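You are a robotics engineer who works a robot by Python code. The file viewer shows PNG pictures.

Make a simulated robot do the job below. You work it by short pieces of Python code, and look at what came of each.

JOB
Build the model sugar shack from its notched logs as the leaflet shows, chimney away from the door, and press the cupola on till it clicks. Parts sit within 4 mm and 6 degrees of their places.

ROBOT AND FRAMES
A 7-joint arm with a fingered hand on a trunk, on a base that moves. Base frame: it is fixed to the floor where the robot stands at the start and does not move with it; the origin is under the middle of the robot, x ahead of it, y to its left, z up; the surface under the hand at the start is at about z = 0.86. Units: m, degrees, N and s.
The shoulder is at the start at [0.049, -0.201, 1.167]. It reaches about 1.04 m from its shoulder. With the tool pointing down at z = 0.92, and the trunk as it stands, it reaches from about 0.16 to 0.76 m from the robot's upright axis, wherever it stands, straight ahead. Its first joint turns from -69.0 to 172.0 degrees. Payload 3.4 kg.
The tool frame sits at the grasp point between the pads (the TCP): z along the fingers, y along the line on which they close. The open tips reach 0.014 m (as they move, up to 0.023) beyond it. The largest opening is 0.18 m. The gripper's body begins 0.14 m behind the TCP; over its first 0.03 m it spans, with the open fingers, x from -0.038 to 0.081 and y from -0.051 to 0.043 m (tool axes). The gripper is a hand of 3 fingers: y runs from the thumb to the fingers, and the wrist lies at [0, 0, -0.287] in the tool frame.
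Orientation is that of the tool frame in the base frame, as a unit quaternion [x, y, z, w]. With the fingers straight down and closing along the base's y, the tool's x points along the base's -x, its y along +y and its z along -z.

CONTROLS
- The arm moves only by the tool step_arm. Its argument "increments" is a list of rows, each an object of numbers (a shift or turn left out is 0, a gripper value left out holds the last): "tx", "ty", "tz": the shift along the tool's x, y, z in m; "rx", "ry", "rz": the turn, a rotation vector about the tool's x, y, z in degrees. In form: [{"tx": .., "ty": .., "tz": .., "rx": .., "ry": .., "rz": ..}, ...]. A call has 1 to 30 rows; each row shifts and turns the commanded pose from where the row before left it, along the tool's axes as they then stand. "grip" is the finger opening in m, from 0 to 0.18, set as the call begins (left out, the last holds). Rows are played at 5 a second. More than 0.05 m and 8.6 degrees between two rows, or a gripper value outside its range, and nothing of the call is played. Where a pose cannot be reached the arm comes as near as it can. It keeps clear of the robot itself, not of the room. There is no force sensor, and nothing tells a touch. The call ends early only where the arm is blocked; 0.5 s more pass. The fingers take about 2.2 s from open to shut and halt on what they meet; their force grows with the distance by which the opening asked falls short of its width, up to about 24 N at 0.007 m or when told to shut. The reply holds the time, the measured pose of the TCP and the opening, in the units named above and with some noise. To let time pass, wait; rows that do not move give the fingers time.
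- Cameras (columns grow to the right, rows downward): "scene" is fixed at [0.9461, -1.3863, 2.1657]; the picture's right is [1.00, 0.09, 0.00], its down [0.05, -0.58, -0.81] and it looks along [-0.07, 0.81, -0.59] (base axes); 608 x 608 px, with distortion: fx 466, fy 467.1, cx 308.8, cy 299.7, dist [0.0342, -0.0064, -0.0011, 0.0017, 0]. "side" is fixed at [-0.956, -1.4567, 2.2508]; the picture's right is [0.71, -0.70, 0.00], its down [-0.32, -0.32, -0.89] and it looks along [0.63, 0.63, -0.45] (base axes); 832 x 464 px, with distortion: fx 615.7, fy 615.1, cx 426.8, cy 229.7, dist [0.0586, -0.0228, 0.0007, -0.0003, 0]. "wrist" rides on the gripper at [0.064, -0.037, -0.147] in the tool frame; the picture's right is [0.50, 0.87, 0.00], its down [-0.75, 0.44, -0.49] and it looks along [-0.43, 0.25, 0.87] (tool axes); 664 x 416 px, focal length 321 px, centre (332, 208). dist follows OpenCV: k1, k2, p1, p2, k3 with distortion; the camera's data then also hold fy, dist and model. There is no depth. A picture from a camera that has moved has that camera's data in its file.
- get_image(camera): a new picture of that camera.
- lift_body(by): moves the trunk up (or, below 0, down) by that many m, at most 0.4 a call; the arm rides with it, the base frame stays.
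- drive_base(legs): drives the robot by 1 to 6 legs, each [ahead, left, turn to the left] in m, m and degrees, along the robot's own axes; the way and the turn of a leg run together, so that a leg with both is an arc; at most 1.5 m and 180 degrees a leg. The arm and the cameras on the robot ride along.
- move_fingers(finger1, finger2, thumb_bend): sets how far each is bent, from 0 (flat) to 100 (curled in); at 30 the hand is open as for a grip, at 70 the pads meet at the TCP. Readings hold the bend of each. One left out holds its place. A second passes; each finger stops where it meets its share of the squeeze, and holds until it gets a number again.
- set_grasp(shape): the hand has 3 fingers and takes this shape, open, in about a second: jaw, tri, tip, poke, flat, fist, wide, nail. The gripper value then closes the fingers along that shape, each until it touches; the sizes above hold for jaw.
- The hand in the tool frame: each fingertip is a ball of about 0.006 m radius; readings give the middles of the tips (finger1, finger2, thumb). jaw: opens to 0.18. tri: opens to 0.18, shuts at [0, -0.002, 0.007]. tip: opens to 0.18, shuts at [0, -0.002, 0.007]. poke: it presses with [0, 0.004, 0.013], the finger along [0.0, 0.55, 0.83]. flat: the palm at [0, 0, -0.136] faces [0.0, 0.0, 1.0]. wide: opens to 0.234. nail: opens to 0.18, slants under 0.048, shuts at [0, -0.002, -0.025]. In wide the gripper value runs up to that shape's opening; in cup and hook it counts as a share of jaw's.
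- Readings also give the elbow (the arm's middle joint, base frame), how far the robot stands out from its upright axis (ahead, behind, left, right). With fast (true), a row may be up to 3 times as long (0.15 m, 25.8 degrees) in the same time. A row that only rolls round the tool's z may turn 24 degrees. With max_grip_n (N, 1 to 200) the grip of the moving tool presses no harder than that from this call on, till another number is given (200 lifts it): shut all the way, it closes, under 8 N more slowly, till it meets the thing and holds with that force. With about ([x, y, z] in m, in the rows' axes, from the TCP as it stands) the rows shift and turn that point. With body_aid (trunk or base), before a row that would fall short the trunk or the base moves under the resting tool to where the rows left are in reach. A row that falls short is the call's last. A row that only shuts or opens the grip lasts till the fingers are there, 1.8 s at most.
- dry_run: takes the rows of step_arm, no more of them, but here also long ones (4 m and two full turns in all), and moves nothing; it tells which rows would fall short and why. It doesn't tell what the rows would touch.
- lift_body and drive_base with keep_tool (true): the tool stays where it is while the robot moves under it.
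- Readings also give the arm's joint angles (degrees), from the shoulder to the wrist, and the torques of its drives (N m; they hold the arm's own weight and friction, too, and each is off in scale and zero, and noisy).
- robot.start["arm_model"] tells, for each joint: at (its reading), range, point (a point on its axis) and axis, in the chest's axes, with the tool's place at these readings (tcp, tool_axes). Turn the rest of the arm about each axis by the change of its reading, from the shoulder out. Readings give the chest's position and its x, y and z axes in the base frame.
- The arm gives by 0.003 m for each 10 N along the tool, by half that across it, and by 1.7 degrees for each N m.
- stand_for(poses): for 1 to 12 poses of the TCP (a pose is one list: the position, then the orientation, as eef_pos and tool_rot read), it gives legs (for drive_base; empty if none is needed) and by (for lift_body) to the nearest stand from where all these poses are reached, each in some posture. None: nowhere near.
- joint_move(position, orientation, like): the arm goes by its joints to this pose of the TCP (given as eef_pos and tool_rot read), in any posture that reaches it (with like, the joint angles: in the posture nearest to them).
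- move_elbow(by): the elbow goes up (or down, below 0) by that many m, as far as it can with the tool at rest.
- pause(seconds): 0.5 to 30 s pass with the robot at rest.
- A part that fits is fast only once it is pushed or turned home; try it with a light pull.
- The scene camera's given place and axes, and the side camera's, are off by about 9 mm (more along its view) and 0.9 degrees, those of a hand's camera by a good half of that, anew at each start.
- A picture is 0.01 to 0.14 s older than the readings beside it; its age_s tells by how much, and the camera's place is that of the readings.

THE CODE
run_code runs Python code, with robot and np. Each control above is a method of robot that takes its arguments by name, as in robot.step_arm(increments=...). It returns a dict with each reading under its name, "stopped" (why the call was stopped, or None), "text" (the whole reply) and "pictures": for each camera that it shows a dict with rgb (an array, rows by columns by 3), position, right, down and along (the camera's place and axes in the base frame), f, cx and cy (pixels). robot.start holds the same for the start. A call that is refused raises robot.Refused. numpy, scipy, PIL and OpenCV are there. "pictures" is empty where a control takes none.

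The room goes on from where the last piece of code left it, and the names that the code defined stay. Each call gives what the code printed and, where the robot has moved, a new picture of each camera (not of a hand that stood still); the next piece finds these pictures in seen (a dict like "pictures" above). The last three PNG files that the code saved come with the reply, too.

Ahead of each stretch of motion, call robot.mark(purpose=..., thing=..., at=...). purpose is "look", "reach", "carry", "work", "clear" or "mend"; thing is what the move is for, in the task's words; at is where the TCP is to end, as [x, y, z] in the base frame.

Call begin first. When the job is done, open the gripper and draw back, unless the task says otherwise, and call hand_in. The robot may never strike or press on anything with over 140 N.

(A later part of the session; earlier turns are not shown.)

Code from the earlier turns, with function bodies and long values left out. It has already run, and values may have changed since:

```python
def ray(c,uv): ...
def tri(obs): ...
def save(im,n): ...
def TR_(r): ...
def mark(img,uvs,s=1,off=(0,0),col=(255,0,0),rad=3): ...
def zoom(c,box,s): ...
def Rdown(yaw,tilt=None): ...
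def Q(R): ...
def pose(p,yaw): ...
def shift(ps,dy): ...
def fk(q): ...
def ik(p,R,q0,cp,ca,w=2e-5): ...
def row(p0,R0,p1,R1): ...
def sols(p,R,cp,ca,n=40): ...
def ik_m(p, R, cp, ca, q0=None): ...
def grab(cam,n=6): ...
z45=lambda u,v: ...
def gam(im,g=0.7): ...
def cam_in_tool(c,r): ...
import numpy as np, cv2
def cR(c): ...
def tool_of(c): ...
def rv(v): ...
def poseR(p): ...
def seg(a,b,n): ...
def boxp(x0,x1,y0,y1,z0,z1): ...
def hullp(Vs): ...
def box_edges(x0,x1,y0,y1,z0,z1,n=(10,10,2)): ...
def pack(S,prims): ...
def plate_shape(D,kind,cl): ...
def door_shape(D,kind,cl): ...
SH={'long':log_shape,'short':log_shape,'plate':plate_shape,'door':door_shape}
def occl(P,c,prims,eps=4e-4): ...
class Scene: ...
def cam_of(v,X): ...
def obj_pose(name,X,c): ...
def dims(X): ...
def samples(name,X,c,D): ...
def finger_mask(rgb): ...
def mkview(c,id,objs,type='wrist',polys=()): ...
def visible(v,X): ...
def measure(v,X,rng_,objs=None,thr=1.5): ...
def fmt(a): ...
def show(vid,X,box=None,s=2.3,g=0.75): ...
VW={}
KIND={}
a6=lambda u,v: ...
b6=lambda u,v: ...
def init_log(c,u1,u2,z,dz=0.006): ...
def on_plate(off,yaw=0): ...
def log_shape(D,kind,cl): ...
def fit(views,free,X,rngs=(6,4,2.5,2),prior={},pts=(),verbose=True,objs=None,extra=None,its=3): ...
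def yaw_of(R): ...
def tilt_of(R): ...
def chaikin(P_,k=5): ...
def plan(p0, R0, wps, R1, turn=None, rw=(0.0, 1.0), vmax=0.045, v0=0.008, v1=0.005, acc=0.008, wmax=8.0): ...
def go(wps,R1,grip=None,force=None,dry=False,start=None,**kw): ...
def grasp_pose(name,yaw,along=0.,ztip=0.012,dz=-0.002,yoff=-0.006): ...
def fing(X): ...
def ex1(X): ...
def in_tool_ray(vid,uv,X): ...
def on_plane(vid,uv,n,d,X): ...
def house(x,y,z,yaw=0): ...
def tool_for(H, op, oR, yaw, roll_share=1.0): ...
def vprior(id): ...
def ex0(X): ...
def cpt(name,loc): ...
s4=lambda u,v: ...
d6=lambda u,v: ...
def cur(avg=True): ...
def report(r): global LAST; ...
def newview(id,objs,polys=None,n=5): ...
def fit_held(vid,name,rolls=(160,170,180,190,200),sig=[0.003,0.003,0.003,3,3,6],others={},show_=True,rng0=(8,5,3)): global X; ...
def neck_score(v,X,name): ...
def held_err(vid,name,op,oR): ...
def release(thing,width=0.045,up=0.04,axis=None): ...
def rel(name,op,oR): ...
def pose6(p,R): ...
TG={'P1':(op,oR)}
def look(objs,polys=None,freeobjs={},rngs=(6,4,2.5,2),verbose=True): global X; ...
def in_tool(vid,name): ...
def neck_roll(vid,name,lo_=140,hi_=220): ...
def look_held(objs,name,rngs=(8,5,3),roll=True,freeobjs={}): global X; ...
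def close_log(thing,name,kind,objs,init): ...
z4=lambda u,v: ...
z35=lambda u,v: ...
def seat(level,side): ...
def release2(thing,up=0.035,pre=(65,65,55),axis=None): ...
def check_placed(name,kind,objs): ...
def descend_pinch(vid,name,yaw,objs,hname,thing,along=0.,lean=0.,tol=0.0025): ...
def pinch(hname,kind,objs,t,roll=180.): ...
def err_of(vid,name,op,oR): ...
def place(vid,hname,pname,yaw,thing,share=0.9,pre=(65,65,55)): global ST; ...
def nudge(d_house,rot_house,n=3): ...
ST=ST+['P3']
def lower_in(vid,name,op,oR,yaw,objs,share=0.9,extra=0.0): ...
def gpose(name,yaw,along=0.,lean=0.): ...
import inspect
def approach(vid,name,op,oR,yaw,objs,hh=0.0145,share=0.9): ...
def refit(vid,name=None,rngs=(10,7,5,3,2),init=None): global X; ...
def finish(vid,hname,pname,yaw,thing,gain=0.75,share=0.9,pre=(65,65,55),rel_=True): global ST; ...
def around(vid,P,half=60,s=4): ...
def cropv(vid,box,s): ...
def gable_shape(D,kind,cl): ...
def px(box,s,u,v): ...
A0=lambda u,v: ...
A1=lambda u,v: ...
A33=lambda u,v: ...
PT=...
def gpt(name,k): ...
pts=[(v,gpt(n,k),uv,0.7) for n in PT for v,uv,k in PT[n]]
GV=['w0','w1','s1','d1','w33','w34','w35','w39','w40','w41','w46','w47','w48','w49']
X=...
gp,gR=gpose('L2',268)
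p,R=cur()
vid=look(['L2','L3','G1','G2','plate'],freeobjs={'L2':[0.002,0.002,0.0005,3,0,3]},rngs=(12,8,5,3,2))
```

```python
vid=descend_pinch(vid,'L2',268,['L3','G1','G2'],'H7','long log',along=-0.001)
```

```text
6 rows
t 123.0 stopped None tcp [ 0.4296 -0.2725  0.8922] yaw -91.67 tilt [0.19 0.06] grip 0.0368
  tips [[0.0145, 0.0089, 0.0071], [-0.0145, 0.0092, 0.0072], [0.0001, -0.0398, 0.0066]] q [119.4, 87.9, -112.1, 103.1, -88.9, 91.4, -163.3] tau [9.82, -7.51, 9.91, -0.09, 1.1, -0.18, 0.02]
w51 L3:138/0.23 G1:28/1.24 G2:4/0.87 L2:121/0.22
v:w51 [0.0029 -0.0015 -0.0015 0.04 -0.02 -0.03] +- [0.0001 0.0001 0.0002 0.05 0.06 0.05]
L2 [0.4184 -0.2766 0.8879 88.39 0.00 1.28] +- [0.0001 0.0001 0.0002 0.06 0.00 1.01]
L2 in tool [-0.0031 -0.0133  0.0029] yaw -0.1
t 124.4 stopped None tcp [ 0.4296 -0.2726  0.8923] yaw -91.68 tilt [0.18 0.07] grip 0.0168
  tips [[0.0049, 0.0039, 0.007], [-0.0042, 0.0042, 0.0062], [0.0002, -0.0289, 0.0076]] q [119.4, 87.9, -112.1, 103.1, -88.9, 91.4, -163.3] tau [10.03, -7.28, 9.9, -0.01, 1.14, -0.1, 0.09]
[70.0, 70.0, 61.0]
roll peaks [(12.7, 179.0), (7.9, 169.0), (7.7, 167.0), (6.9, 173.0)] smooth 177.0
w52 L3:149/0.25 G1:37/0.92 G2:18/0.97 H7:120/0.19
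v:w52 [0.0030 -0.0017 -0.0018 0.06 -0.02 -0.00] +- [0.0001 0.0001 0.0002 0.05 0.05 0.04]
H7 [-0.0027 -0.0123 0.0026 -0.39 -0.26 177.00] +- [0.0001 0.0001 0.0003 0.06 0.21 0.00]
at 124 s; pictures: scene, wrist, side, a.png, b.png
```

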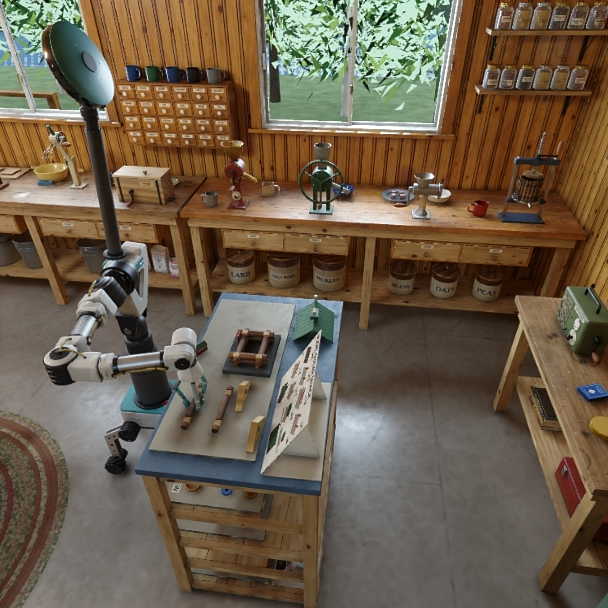

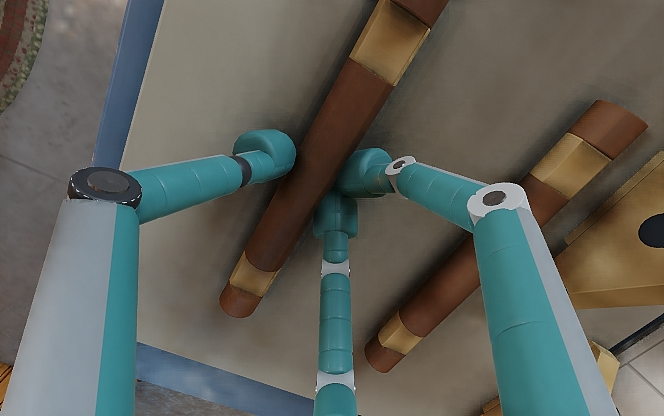

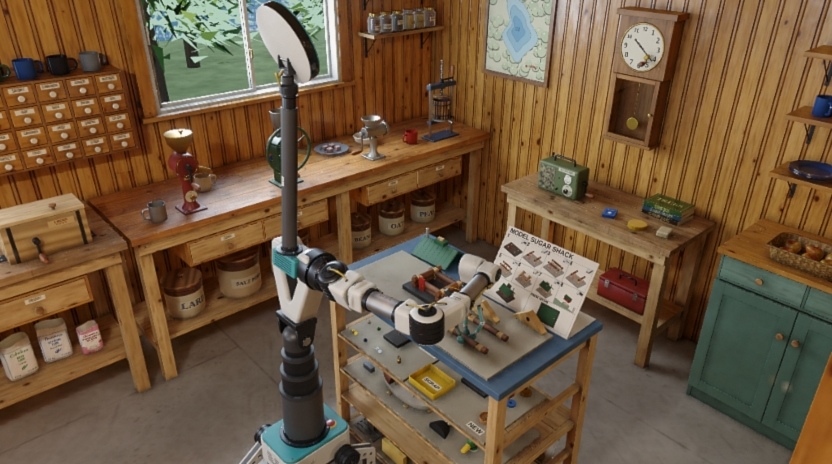

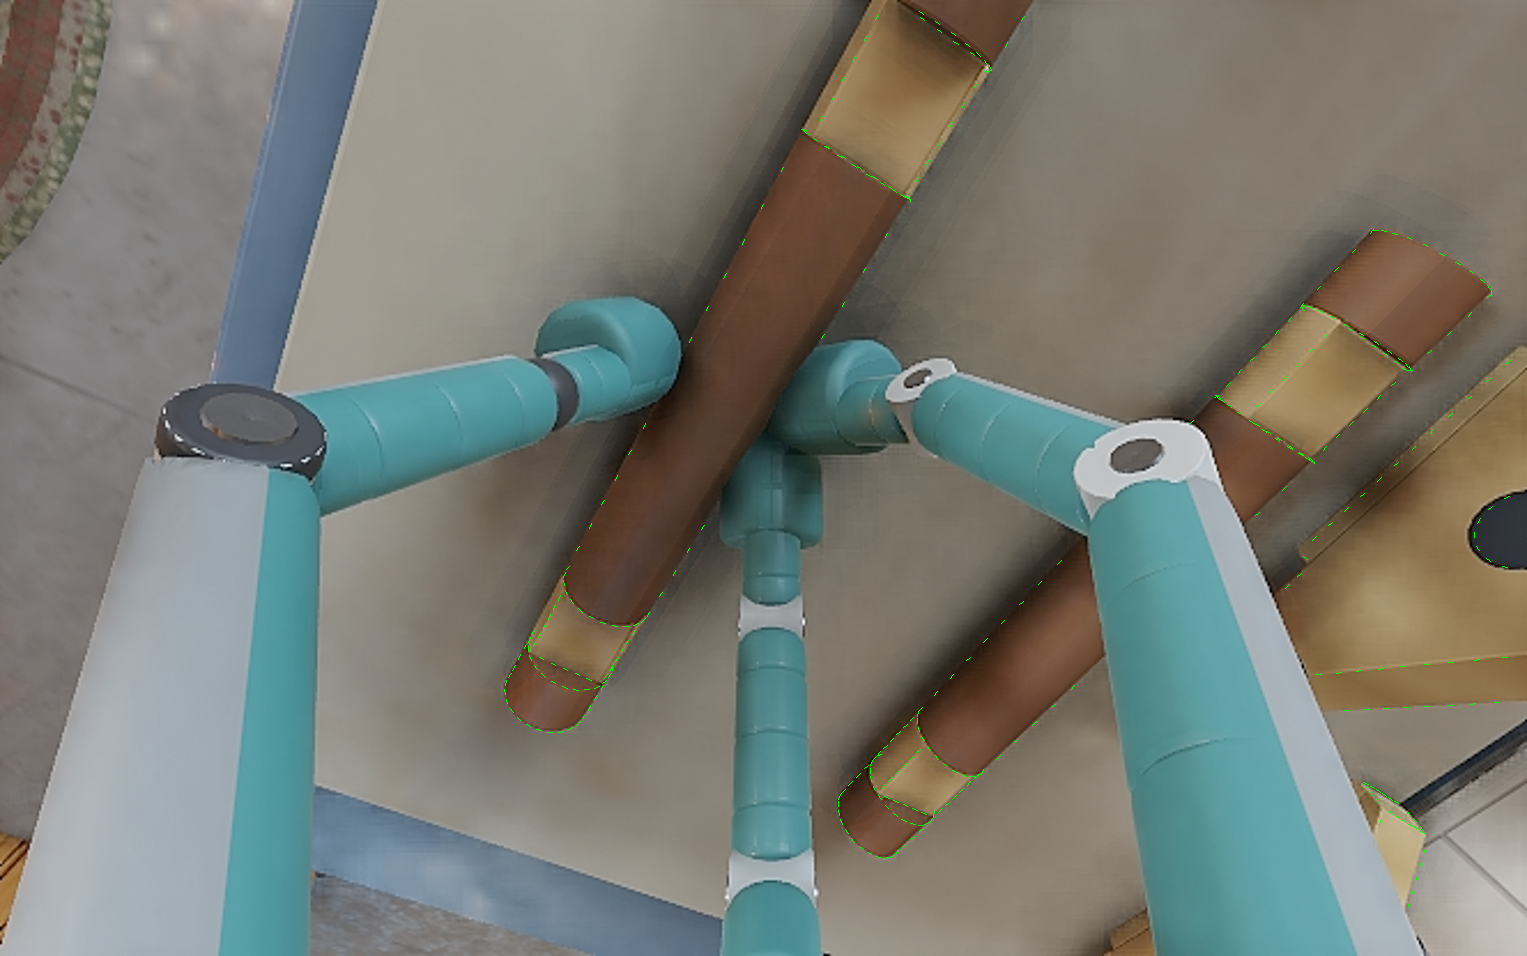

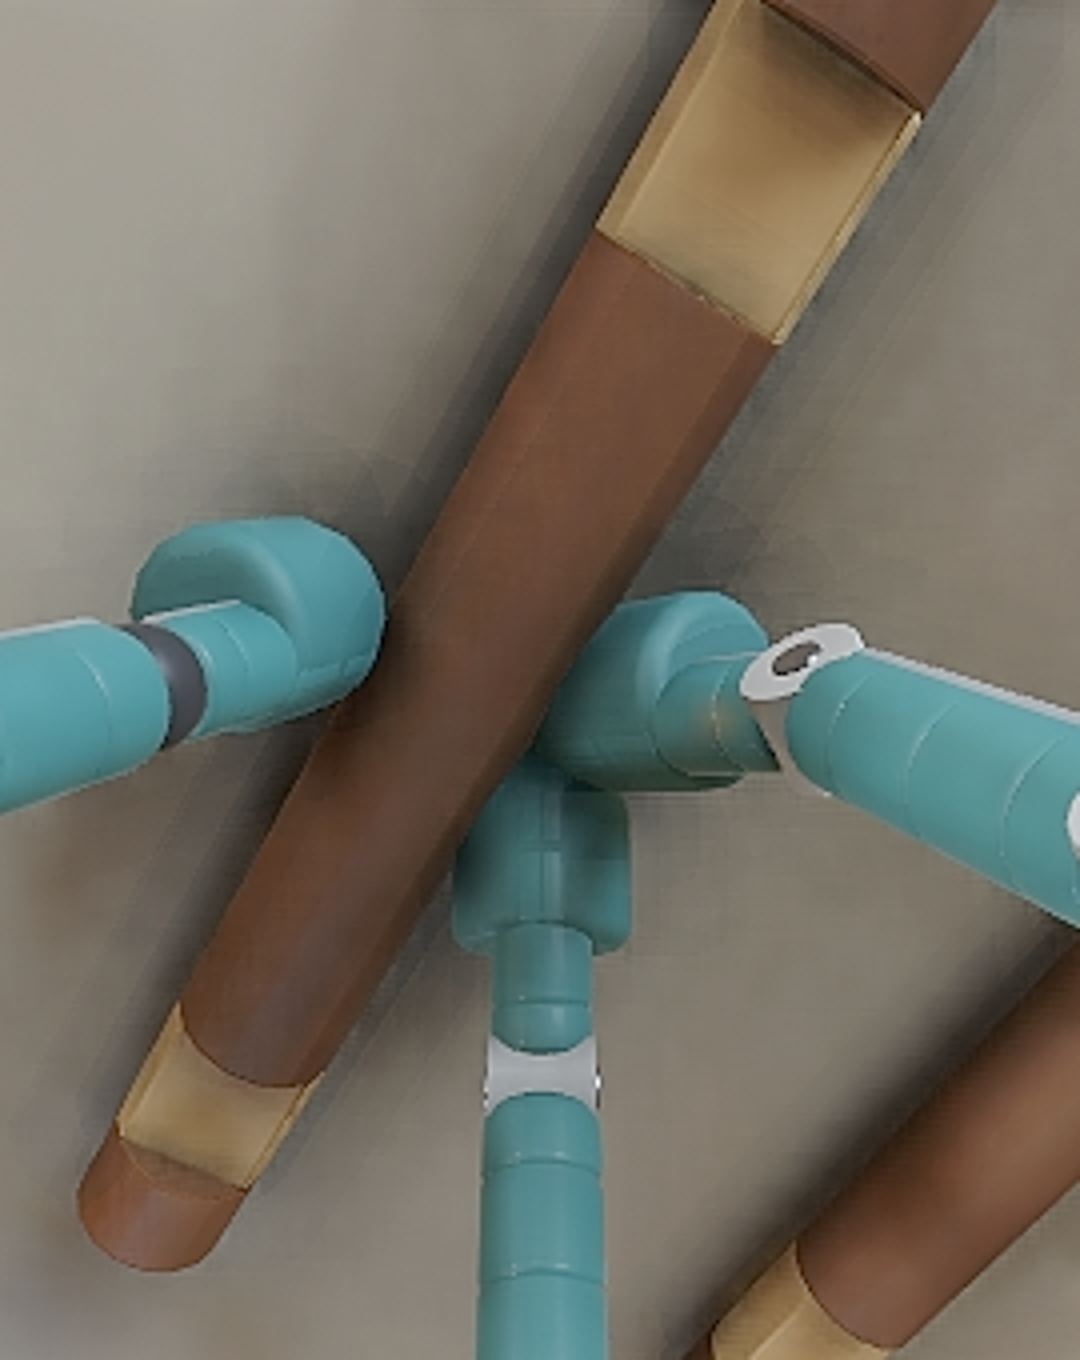

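```python
X['H7'][5]=178.5
TG['P7']=seat(4,1); op,oR=TG['P7']; tp,tR=tool_for(X['H7'],op,oR,268,0.9); p,R=cur(); print(p,tp,yaw_of(tR),tilt_of(tR))
robot.mark(purpose='carry',thing='long log',at=tp.tolist())
off=np.array([-0.002,0,0])
r=go([p+[0,0,0.055],[p[0]+0.02,p[1]+0.05,1.0],[tp[0]-0.01,tp[1]-0.06,1.015],tp+off+[0,0.0,0.058],tp+off+[0,0.0,0.026]],tR,rw=(0.15,0.8),v0=0.004,v1=0.005,acc=0.005)
vid=look_held(ST,'H7',rngs=(12,8,5,3),roll=False); held_err(vid,'H7',op,oR); save(show(vid,X),'a.png')
```

```text
[ 0.42956447 -0.27258657  0.89227517] [0.54456503 0.02503488 0.94681688] -92.01256110322069 [0.3  1.34]
17 rows
t 128.3 stopped None tcp [0.5419 0.0251 0.9724] yaw -92.09 tilt [0.36 0.91] grip 0.0165
  tips [[0.0052, 0.0038, 0.0062], [-0.0051, 0.0034, 0.0076], [0.0002, -0.0289, 0.0076]] q [119.4, 44.0, -110.8, 94.2, -72.4, 85.7, -131.6] tau [20.45, -2.42, 9.94, -2.32, 1.07, -0.19, 0.01]
w53 F:9/0.99 B:13/0.91 plate:35/0.92 door:42/0.30 P1:14/0.33 P2:28/0.44 P3:78/0.41 P4:6/0.49 P5:94/0.43 P6:101/0.23 H7:106/0.42
v:w53 [0.0025 -0.0002 -0.0006 0.02 -0.01 0.04] +- [0.0001 0.0001 0.0001 0.05 0.05 0.03]
H7 [-0.0026 -0.0128 0.0032 -0.45 -0.42 178.50] +- [0.0001 0.0001 0.0004 0.07 0.28 0.00]
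off (house along, across, up) mm [-0.   1.2 24.6] rot (own x,y,z) deg [-0.6  0.1  0. ]
at 128 s; pictures: scene, wrist, side, a.png
```

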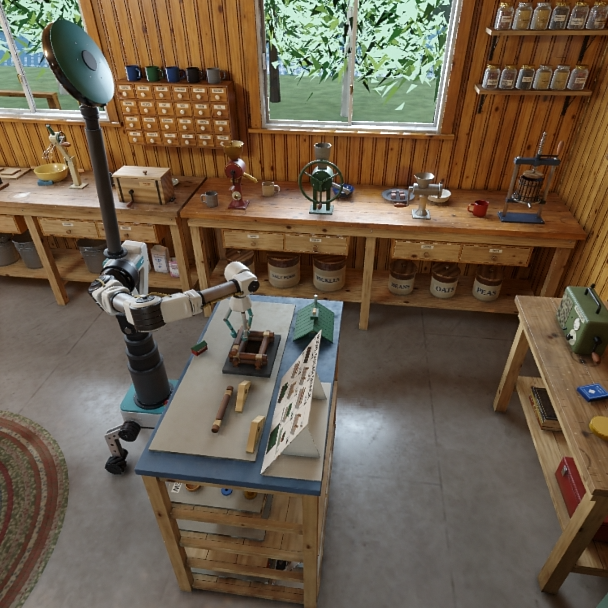

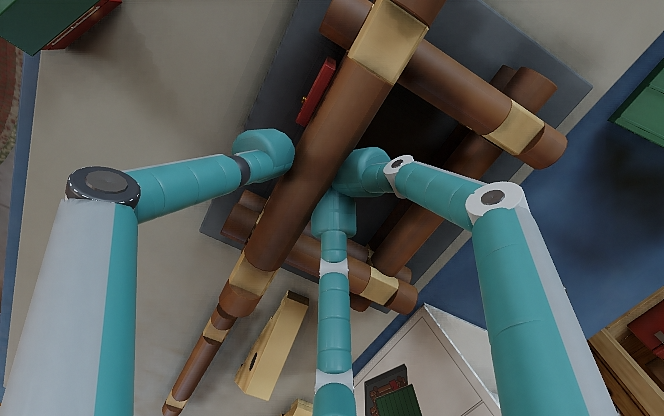

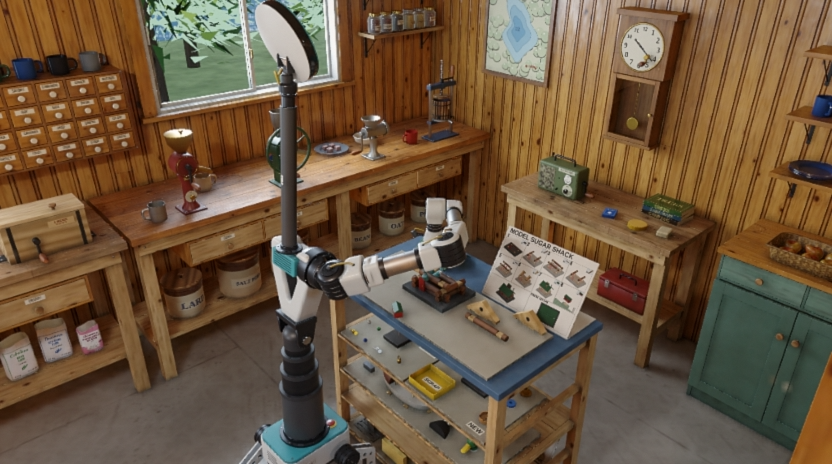

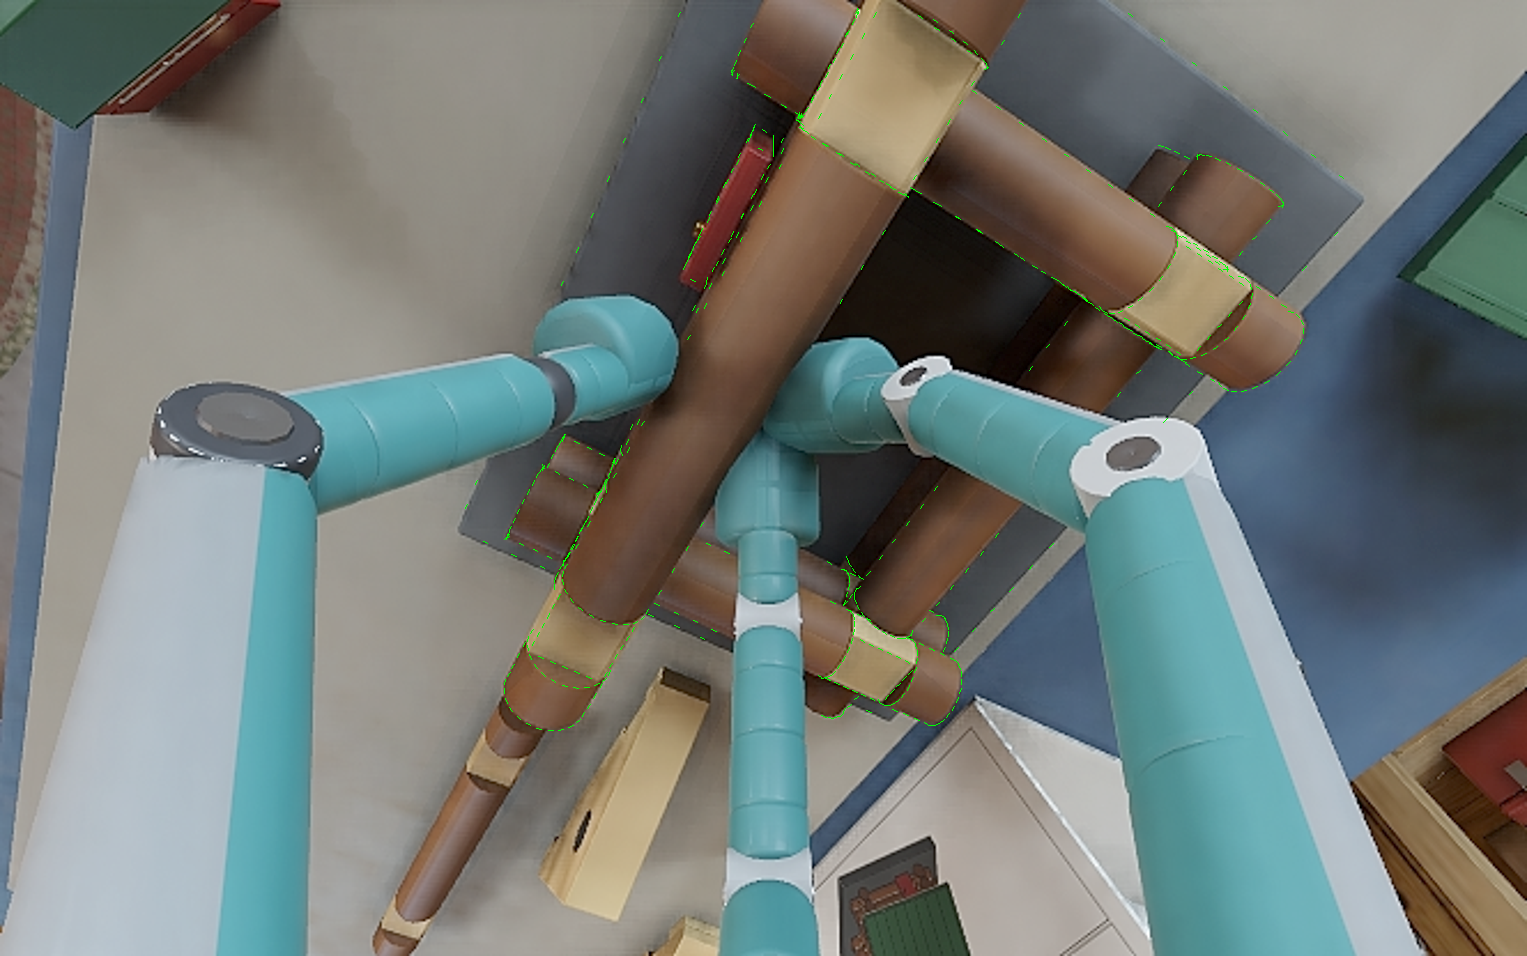

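```python
vid=finish(vid,'H7','P7',268,'long log',gain=0.9)
```

```text
off (house along, across, up) mm [-0.   1.2 24.6] rot (own x,y,z) deg [-0.6  0.1  0. ]
7 rows
t 130.0 stopped None tcp [0.5435 0.0249 0.9477] yaw -92.03 tilt [0.41 0.96] grip 0.0165
  tips [[0.0052, 0.0038, 0.0062], [-0.0051, 0.0034, 0.0076], [0.0002, -0.0289, 0.0076]] q [117.2, 44.1, -111.3, 94.6, -74.1, 83.7, -131.2] tau [20.54, -2.32, 9.62, -2.11, 1.07, -0.12, 0.02]
w54 F:10/0.20 B:13/1.20 plate:33/0.72 door:43/0.25 P1:16/0.34 P2:32/0.34 P3:78/0.59 P4:10/0.89 P5:98/0.44 P6:109/0.25 H7:100/0.22
v:w54 [0.0019 -0.0006 0.0006 0.04 -0.03 0.00] +- [0.0000 0.0001 0.0001 0.04 0.05 0.03]
H7 [-0.0027 -0.0131 0.0025 -0.54 -0.08 178.50] +- [0.0001 0.0001 0.0003 0.06 0.22 0.00]
off (house along, across, up) mm [0.1 0.3 1.4] rot (own x,y,z) deg [-0.6 -0.3  0.1]
t 132.4 stopped None tcp [0.544  0.0238 0.9811] yaw -92.09 tilt [0.42 0.85] grip 0.0365
  tips [[0.0163, 0.0091, 0.0073], [-0.0156, 0.0092, 0.0063], [0.0002, -0.04, 0.0072]] q [119.3, 44.0, -109.5, 93.5, -72.4, 87.1, -131.8] tau [21.27, -3.47, 10.02, -2.2, 1.24, -0.04, 0.01]
w55 F:6/1.20 B:13/1.08 plate:34/0.99 door:43/0.93 P1:16/0.27 P2:29/0.47 P3:76/0.39 P4:11/0.20 P5:98/0.43 P6:105/0.19 P7:100/0.31
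v:w55 [0.0019 -0.0001 -0.0013 0.08 0.01 -0.06] +- [0.0001 0.0001 0.0001 0.05 0.05 0.03]
P7 [0.5315 0.0230 0.9451 88.27 0.16 -0.07] +- [0.0001 0.0002 0.0006 0.09 0.41 1.68]
P7 off mm [0.2 0.6 0.6] rot deg [-0.1  0.2 -0.1]
at 132 s; pictures: scene, wrist, side, a.png, b.png
```

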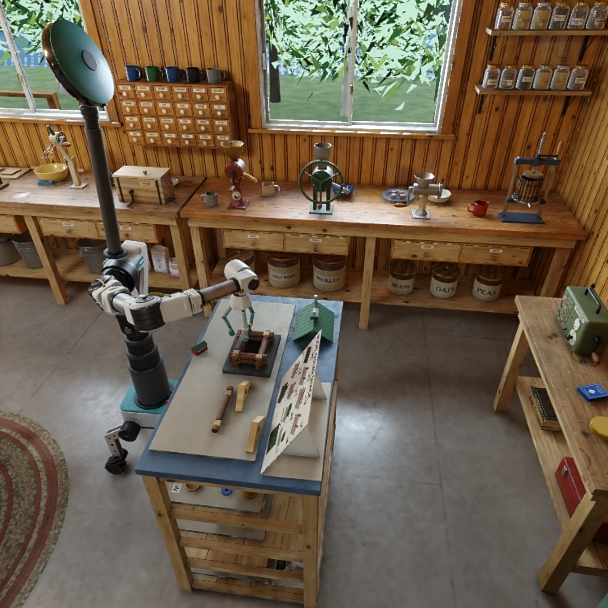

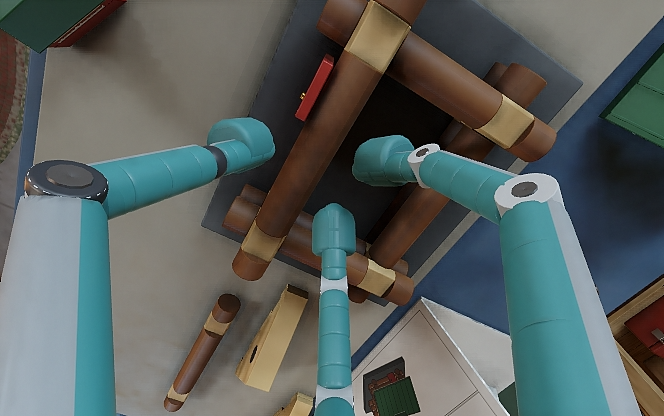

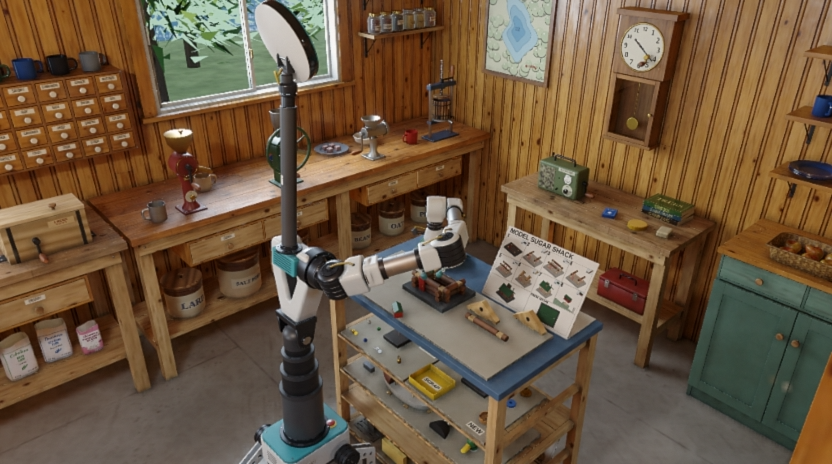

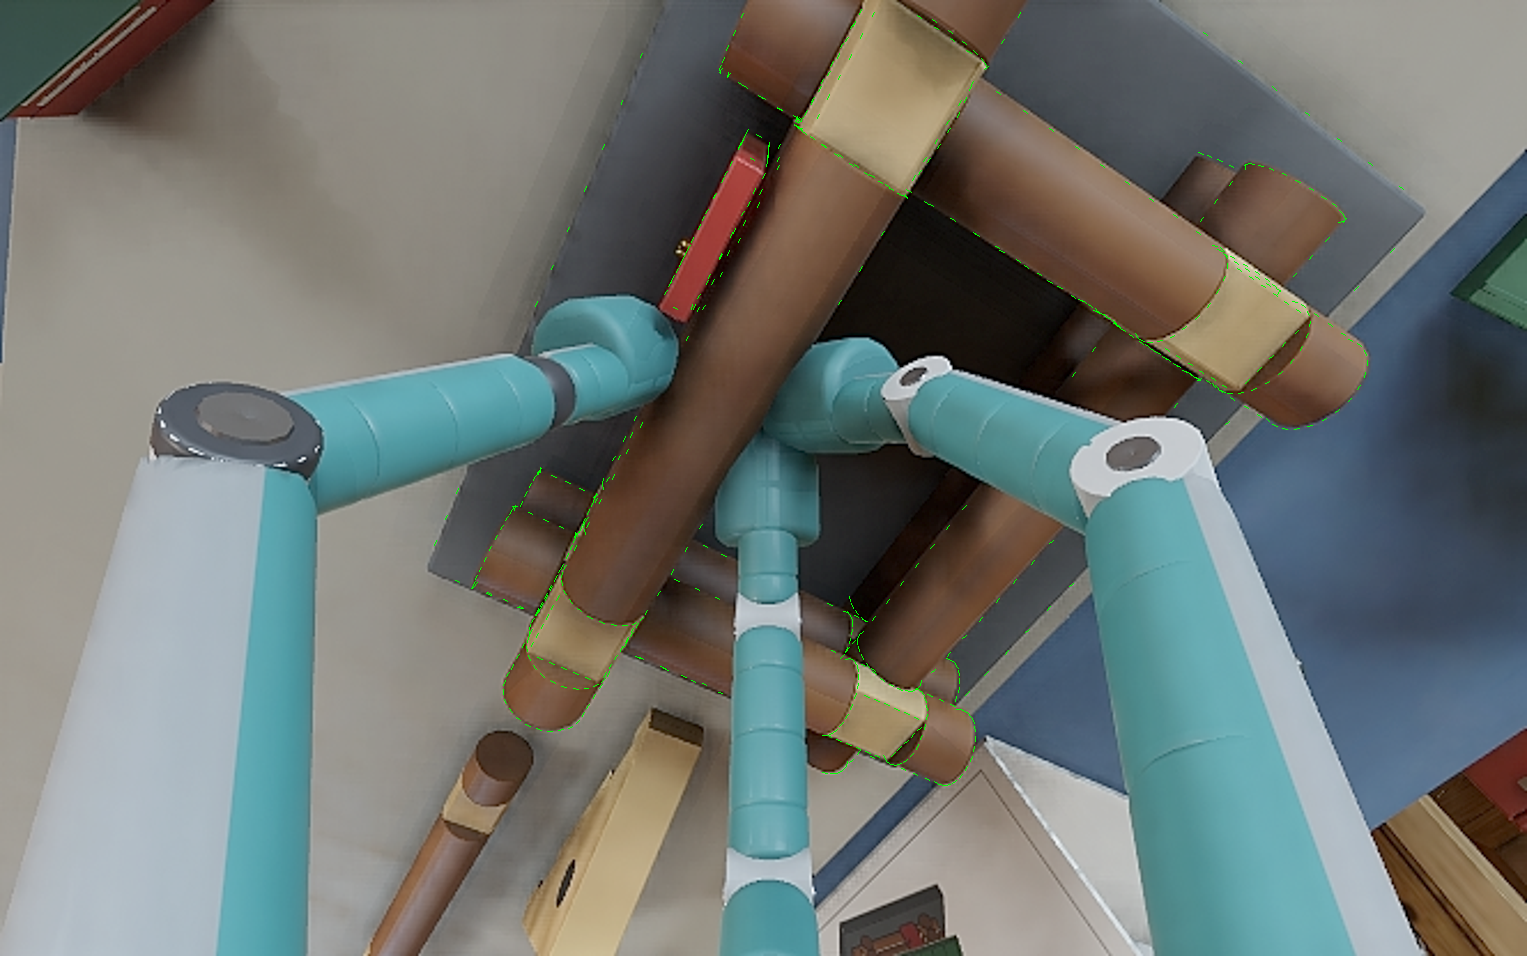

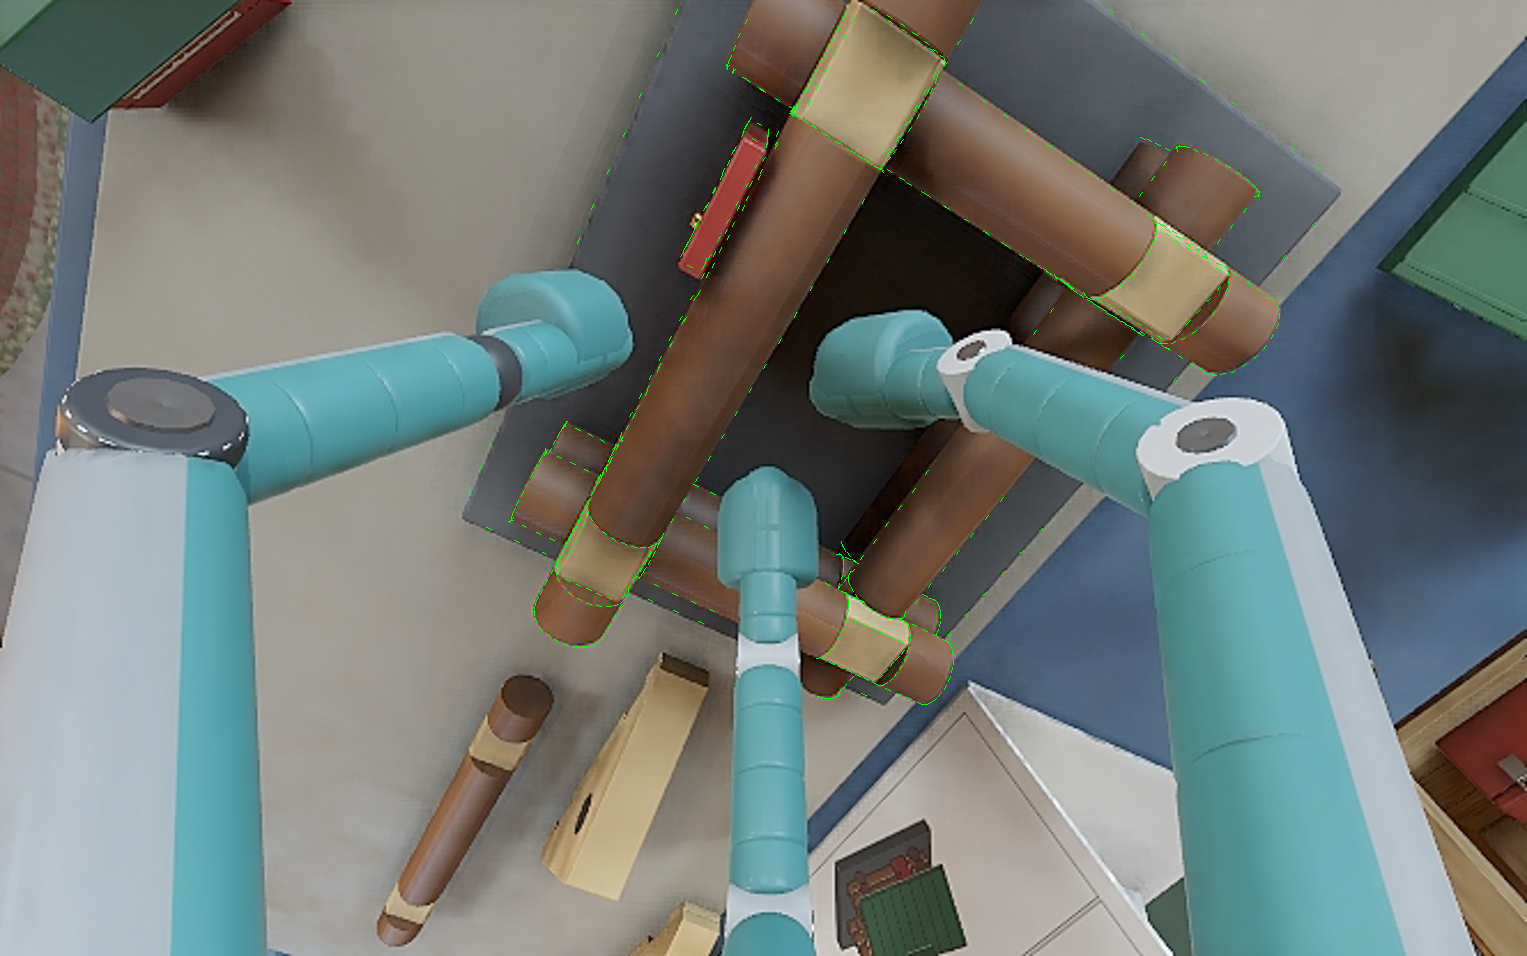

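```python
c=cam_of(VW[vid],X); tp_,tR_=c['tool']; o=tR_.T@(c['position']-tp_)
def on_plane(uv,n,d=0.):
    r_=tR_.T@np.ravel(ray(c,np.array([uv],float)/2.3)); t_=(d-o@n)/(r_@n); return o+t_*r_,t_
n1=np.array([-0.5,0.866,0]); 
for nm,uv,n in [('f1 tip',(830,385),n1),('f1 DIP',(965,388),n1),('f1 DIP near screw',(970,349),None),('f1 PIP',(1215,470),n1),('th tip',(610,335),np.array([1.,0,0])),('th DIP',(500,372),np.array([1.,0,0])),('th PIP',(150,445),np.array([1.,0,0]))]:
    if n is None: continue
    q,t_=on_plane(uv,n); print(nm,np.round(q,4),'r %.4f'%np.hypot(q[0],q[1]),'mm per 2.3px %.3f'%(t_/321/2.3*1000))
```

```text
f1 tip [0.0142 0.0082 0.0058] r 0.0163 mm per 2.3px 0.226
f1 DIP [ 0.0353  0.0204 -0.0252] r 0.0408 mm per 2.3px 0.186
f1 PIP [ 0.0519  0.0299 -0.0726] r 0.0599 mm per 2.3px 0.136
th tip [ 0.     -0.0391  0.0061] r 0.0391 mm per 2.3px 0.224
th DIP [ 0.     -0.0517 -0.0317] r 0.0517 mm per 2.3px 0.179
th PIP [ 0.     -0.0736 -0.0802] r 0.0736 mm per 2.3px 0.134
at 132 s; pictures: none, as the robot has not moved
```

```python
gp,gR=gpose('L3',268,along=0.006); p,R=cur(); off=np.array([-0.0035,0.002,0])
robot.mark(purpose='reach',thing='long log',at=gp.tolist())
r=go([p+[0,-0.01,0.02],[0.538,-0.1,1.0],[gp[0]-0.005,gp[1]+0.015,0.995],gp+off+[0,0,0.06],gp+off+[0,0,0.035]],gR,rw=(0.03,0.88),v0=0.012,v1=0.006,acc=0.005)
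vid=look(['L3','G1','G2'],freeobjs={'L3':[0.001,0.001,0.0005,3,0,3]},rngs=(12,8,5,3,2)); in_tool(vid,'L3'); save(show(vid,X),'a.png')
```

```text
14 rows
t 135.8 stopped None tcp [ 0.5397 -0.2835  0.927 ] yaw -91.56 tilt [0.  0.4] grip 0.0365
  tips [[0.0163, 0.0091, 0.0073], [-0.0156, 0.0092, 0.0063], [0.0002, -0.04, 0.0072]] q [118.5, 71.4, -113.3, 81.3, -82.9, 90.2, -170.0] tau [15.57, -6.21, 9.98, -0.4, 1.14, -0.16, 0.08]
w56 L3:121/0.14 G1:82/0.21 G2:130/0.18
v:w56 [0.0024 -0.0015 -0.0006 0.05 -0.02 -0.09] +- [0.0001 0.0001 0.0002 0.04 0.05 0.03]
L3 [0.5290 -0.2791 0.8880 88.36 0.00 0.75] +- [0.0001 0.0001 0.0002 0.07 0.00 1.68]
L3 in tool [ 0.0055 -0.0126  0.039 ] yaw -0.0
at 136 s; pictures: scene, wrist, side, a.png
```

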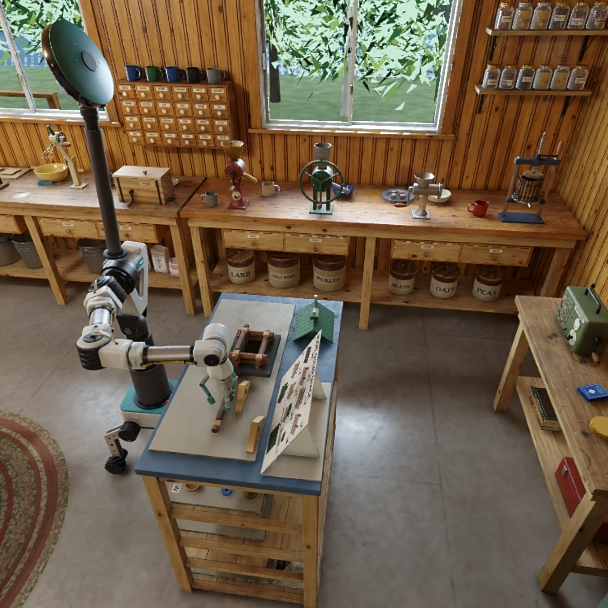

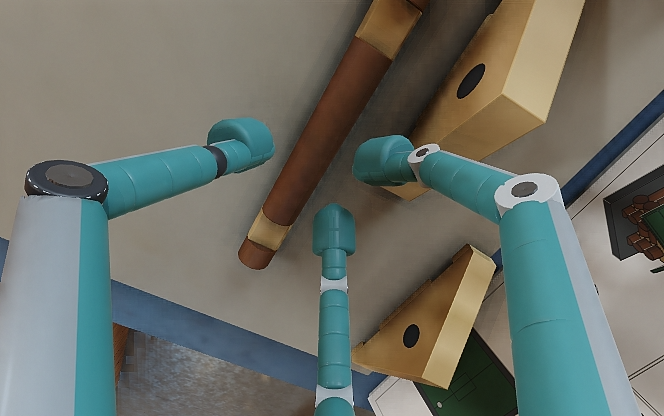

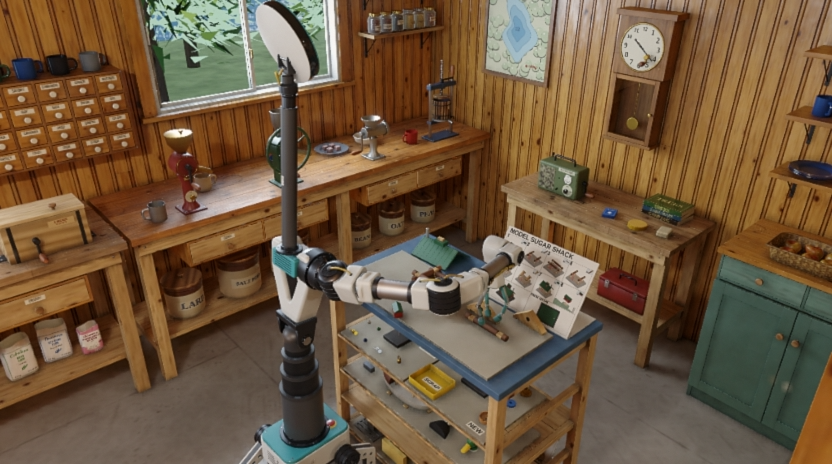

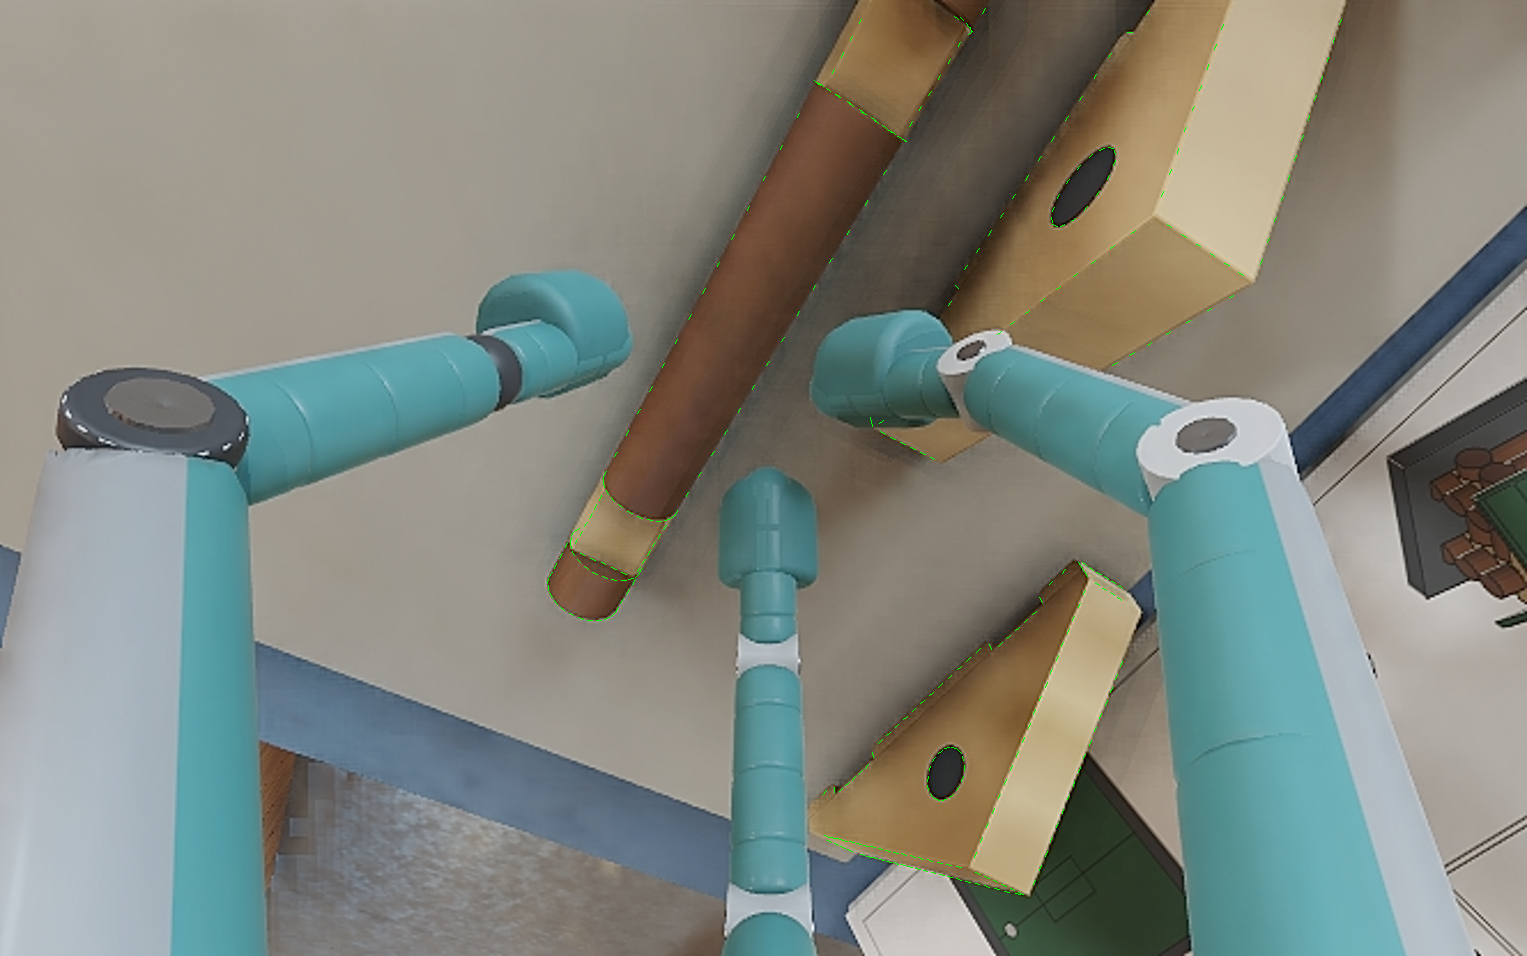

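```python
vid=descend_pinch(vid,'L3',268,['G1','G2'],'H8','long log',along=0.0055)
```

```text
6 rows
t 137.5 stopped None tcp [ 0.5391 -0.2815  0.8926] yaw -91.57 tilt [-0.34 -0.1 ] grip 0.0365
  tips [[0.0163, 0.0091, 0.0073], [-0.0156, 0.0092, 0.0063], [0.0002, -0.04, 0.0072]] q [116.8, 71.7, -116.0, 82.8, -83.4, 85.2, -169.1] tau [15.36, -5.54, 10.2, -0.93, 1.07, -0.17, -0.02]
w57 G1:88/0.24 G2:81/0.16 L3:121/0.24
v:w57 [0.0026 -0.0012 -0.0005 0.03 -0.02 -0.10] +- [0.0001 0.0001 0.0001 0.04 0.05 0.03]
L3 [0.5291 -0.2791 0.8880 88.33 0.00 2.81] +- [0.0001 0.0001 0.0002 0.06 0.00 1.77]
L3 in tool [ 0.0033 -0.0125  0.0039] yaw 0.0
t 138.9 stopped None tcp [ 0.5393 -0.2819  0.8925] yaw -91.57 tilt [-0.33 -0.13] grip 0.0167
  tips [[0.0049, 0.004, 0.0069], [-0.0052, 0.0044, 0.0072], [-0.0003, -0.0276, 0.0077]] q [116.8, 71.7, -116.0, 82.7, -83.4, 85.2, -169.1] tau [15.66, -6.67, 10.05, -1.0, 1.14, -0.03, 0.05]
[70.0, 70.0, 62.0]
roll peaks [(13.7, 173.0), (6.6, 176.0), (2.7, 185.0), (2.2, 205.0)] smooth 170.0
w58 G1:86/0.27 G2:65/0.20 H8:100/0.19
v:w58 [0.0024 -0.0012 -0.0006 0.03 -0.02 -0.09] +- [0.0001 0.0001 0.0001 0.04 0.05 0.03]
H8 [0.0038 -0.0121 0.0037 -0.07 0.24 170.00] +- [0.0001 0.0001 0.0003 0.08 0.25 0.00]
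at 139 s; pictures: scene, wrist, side, a.png, b.png
```

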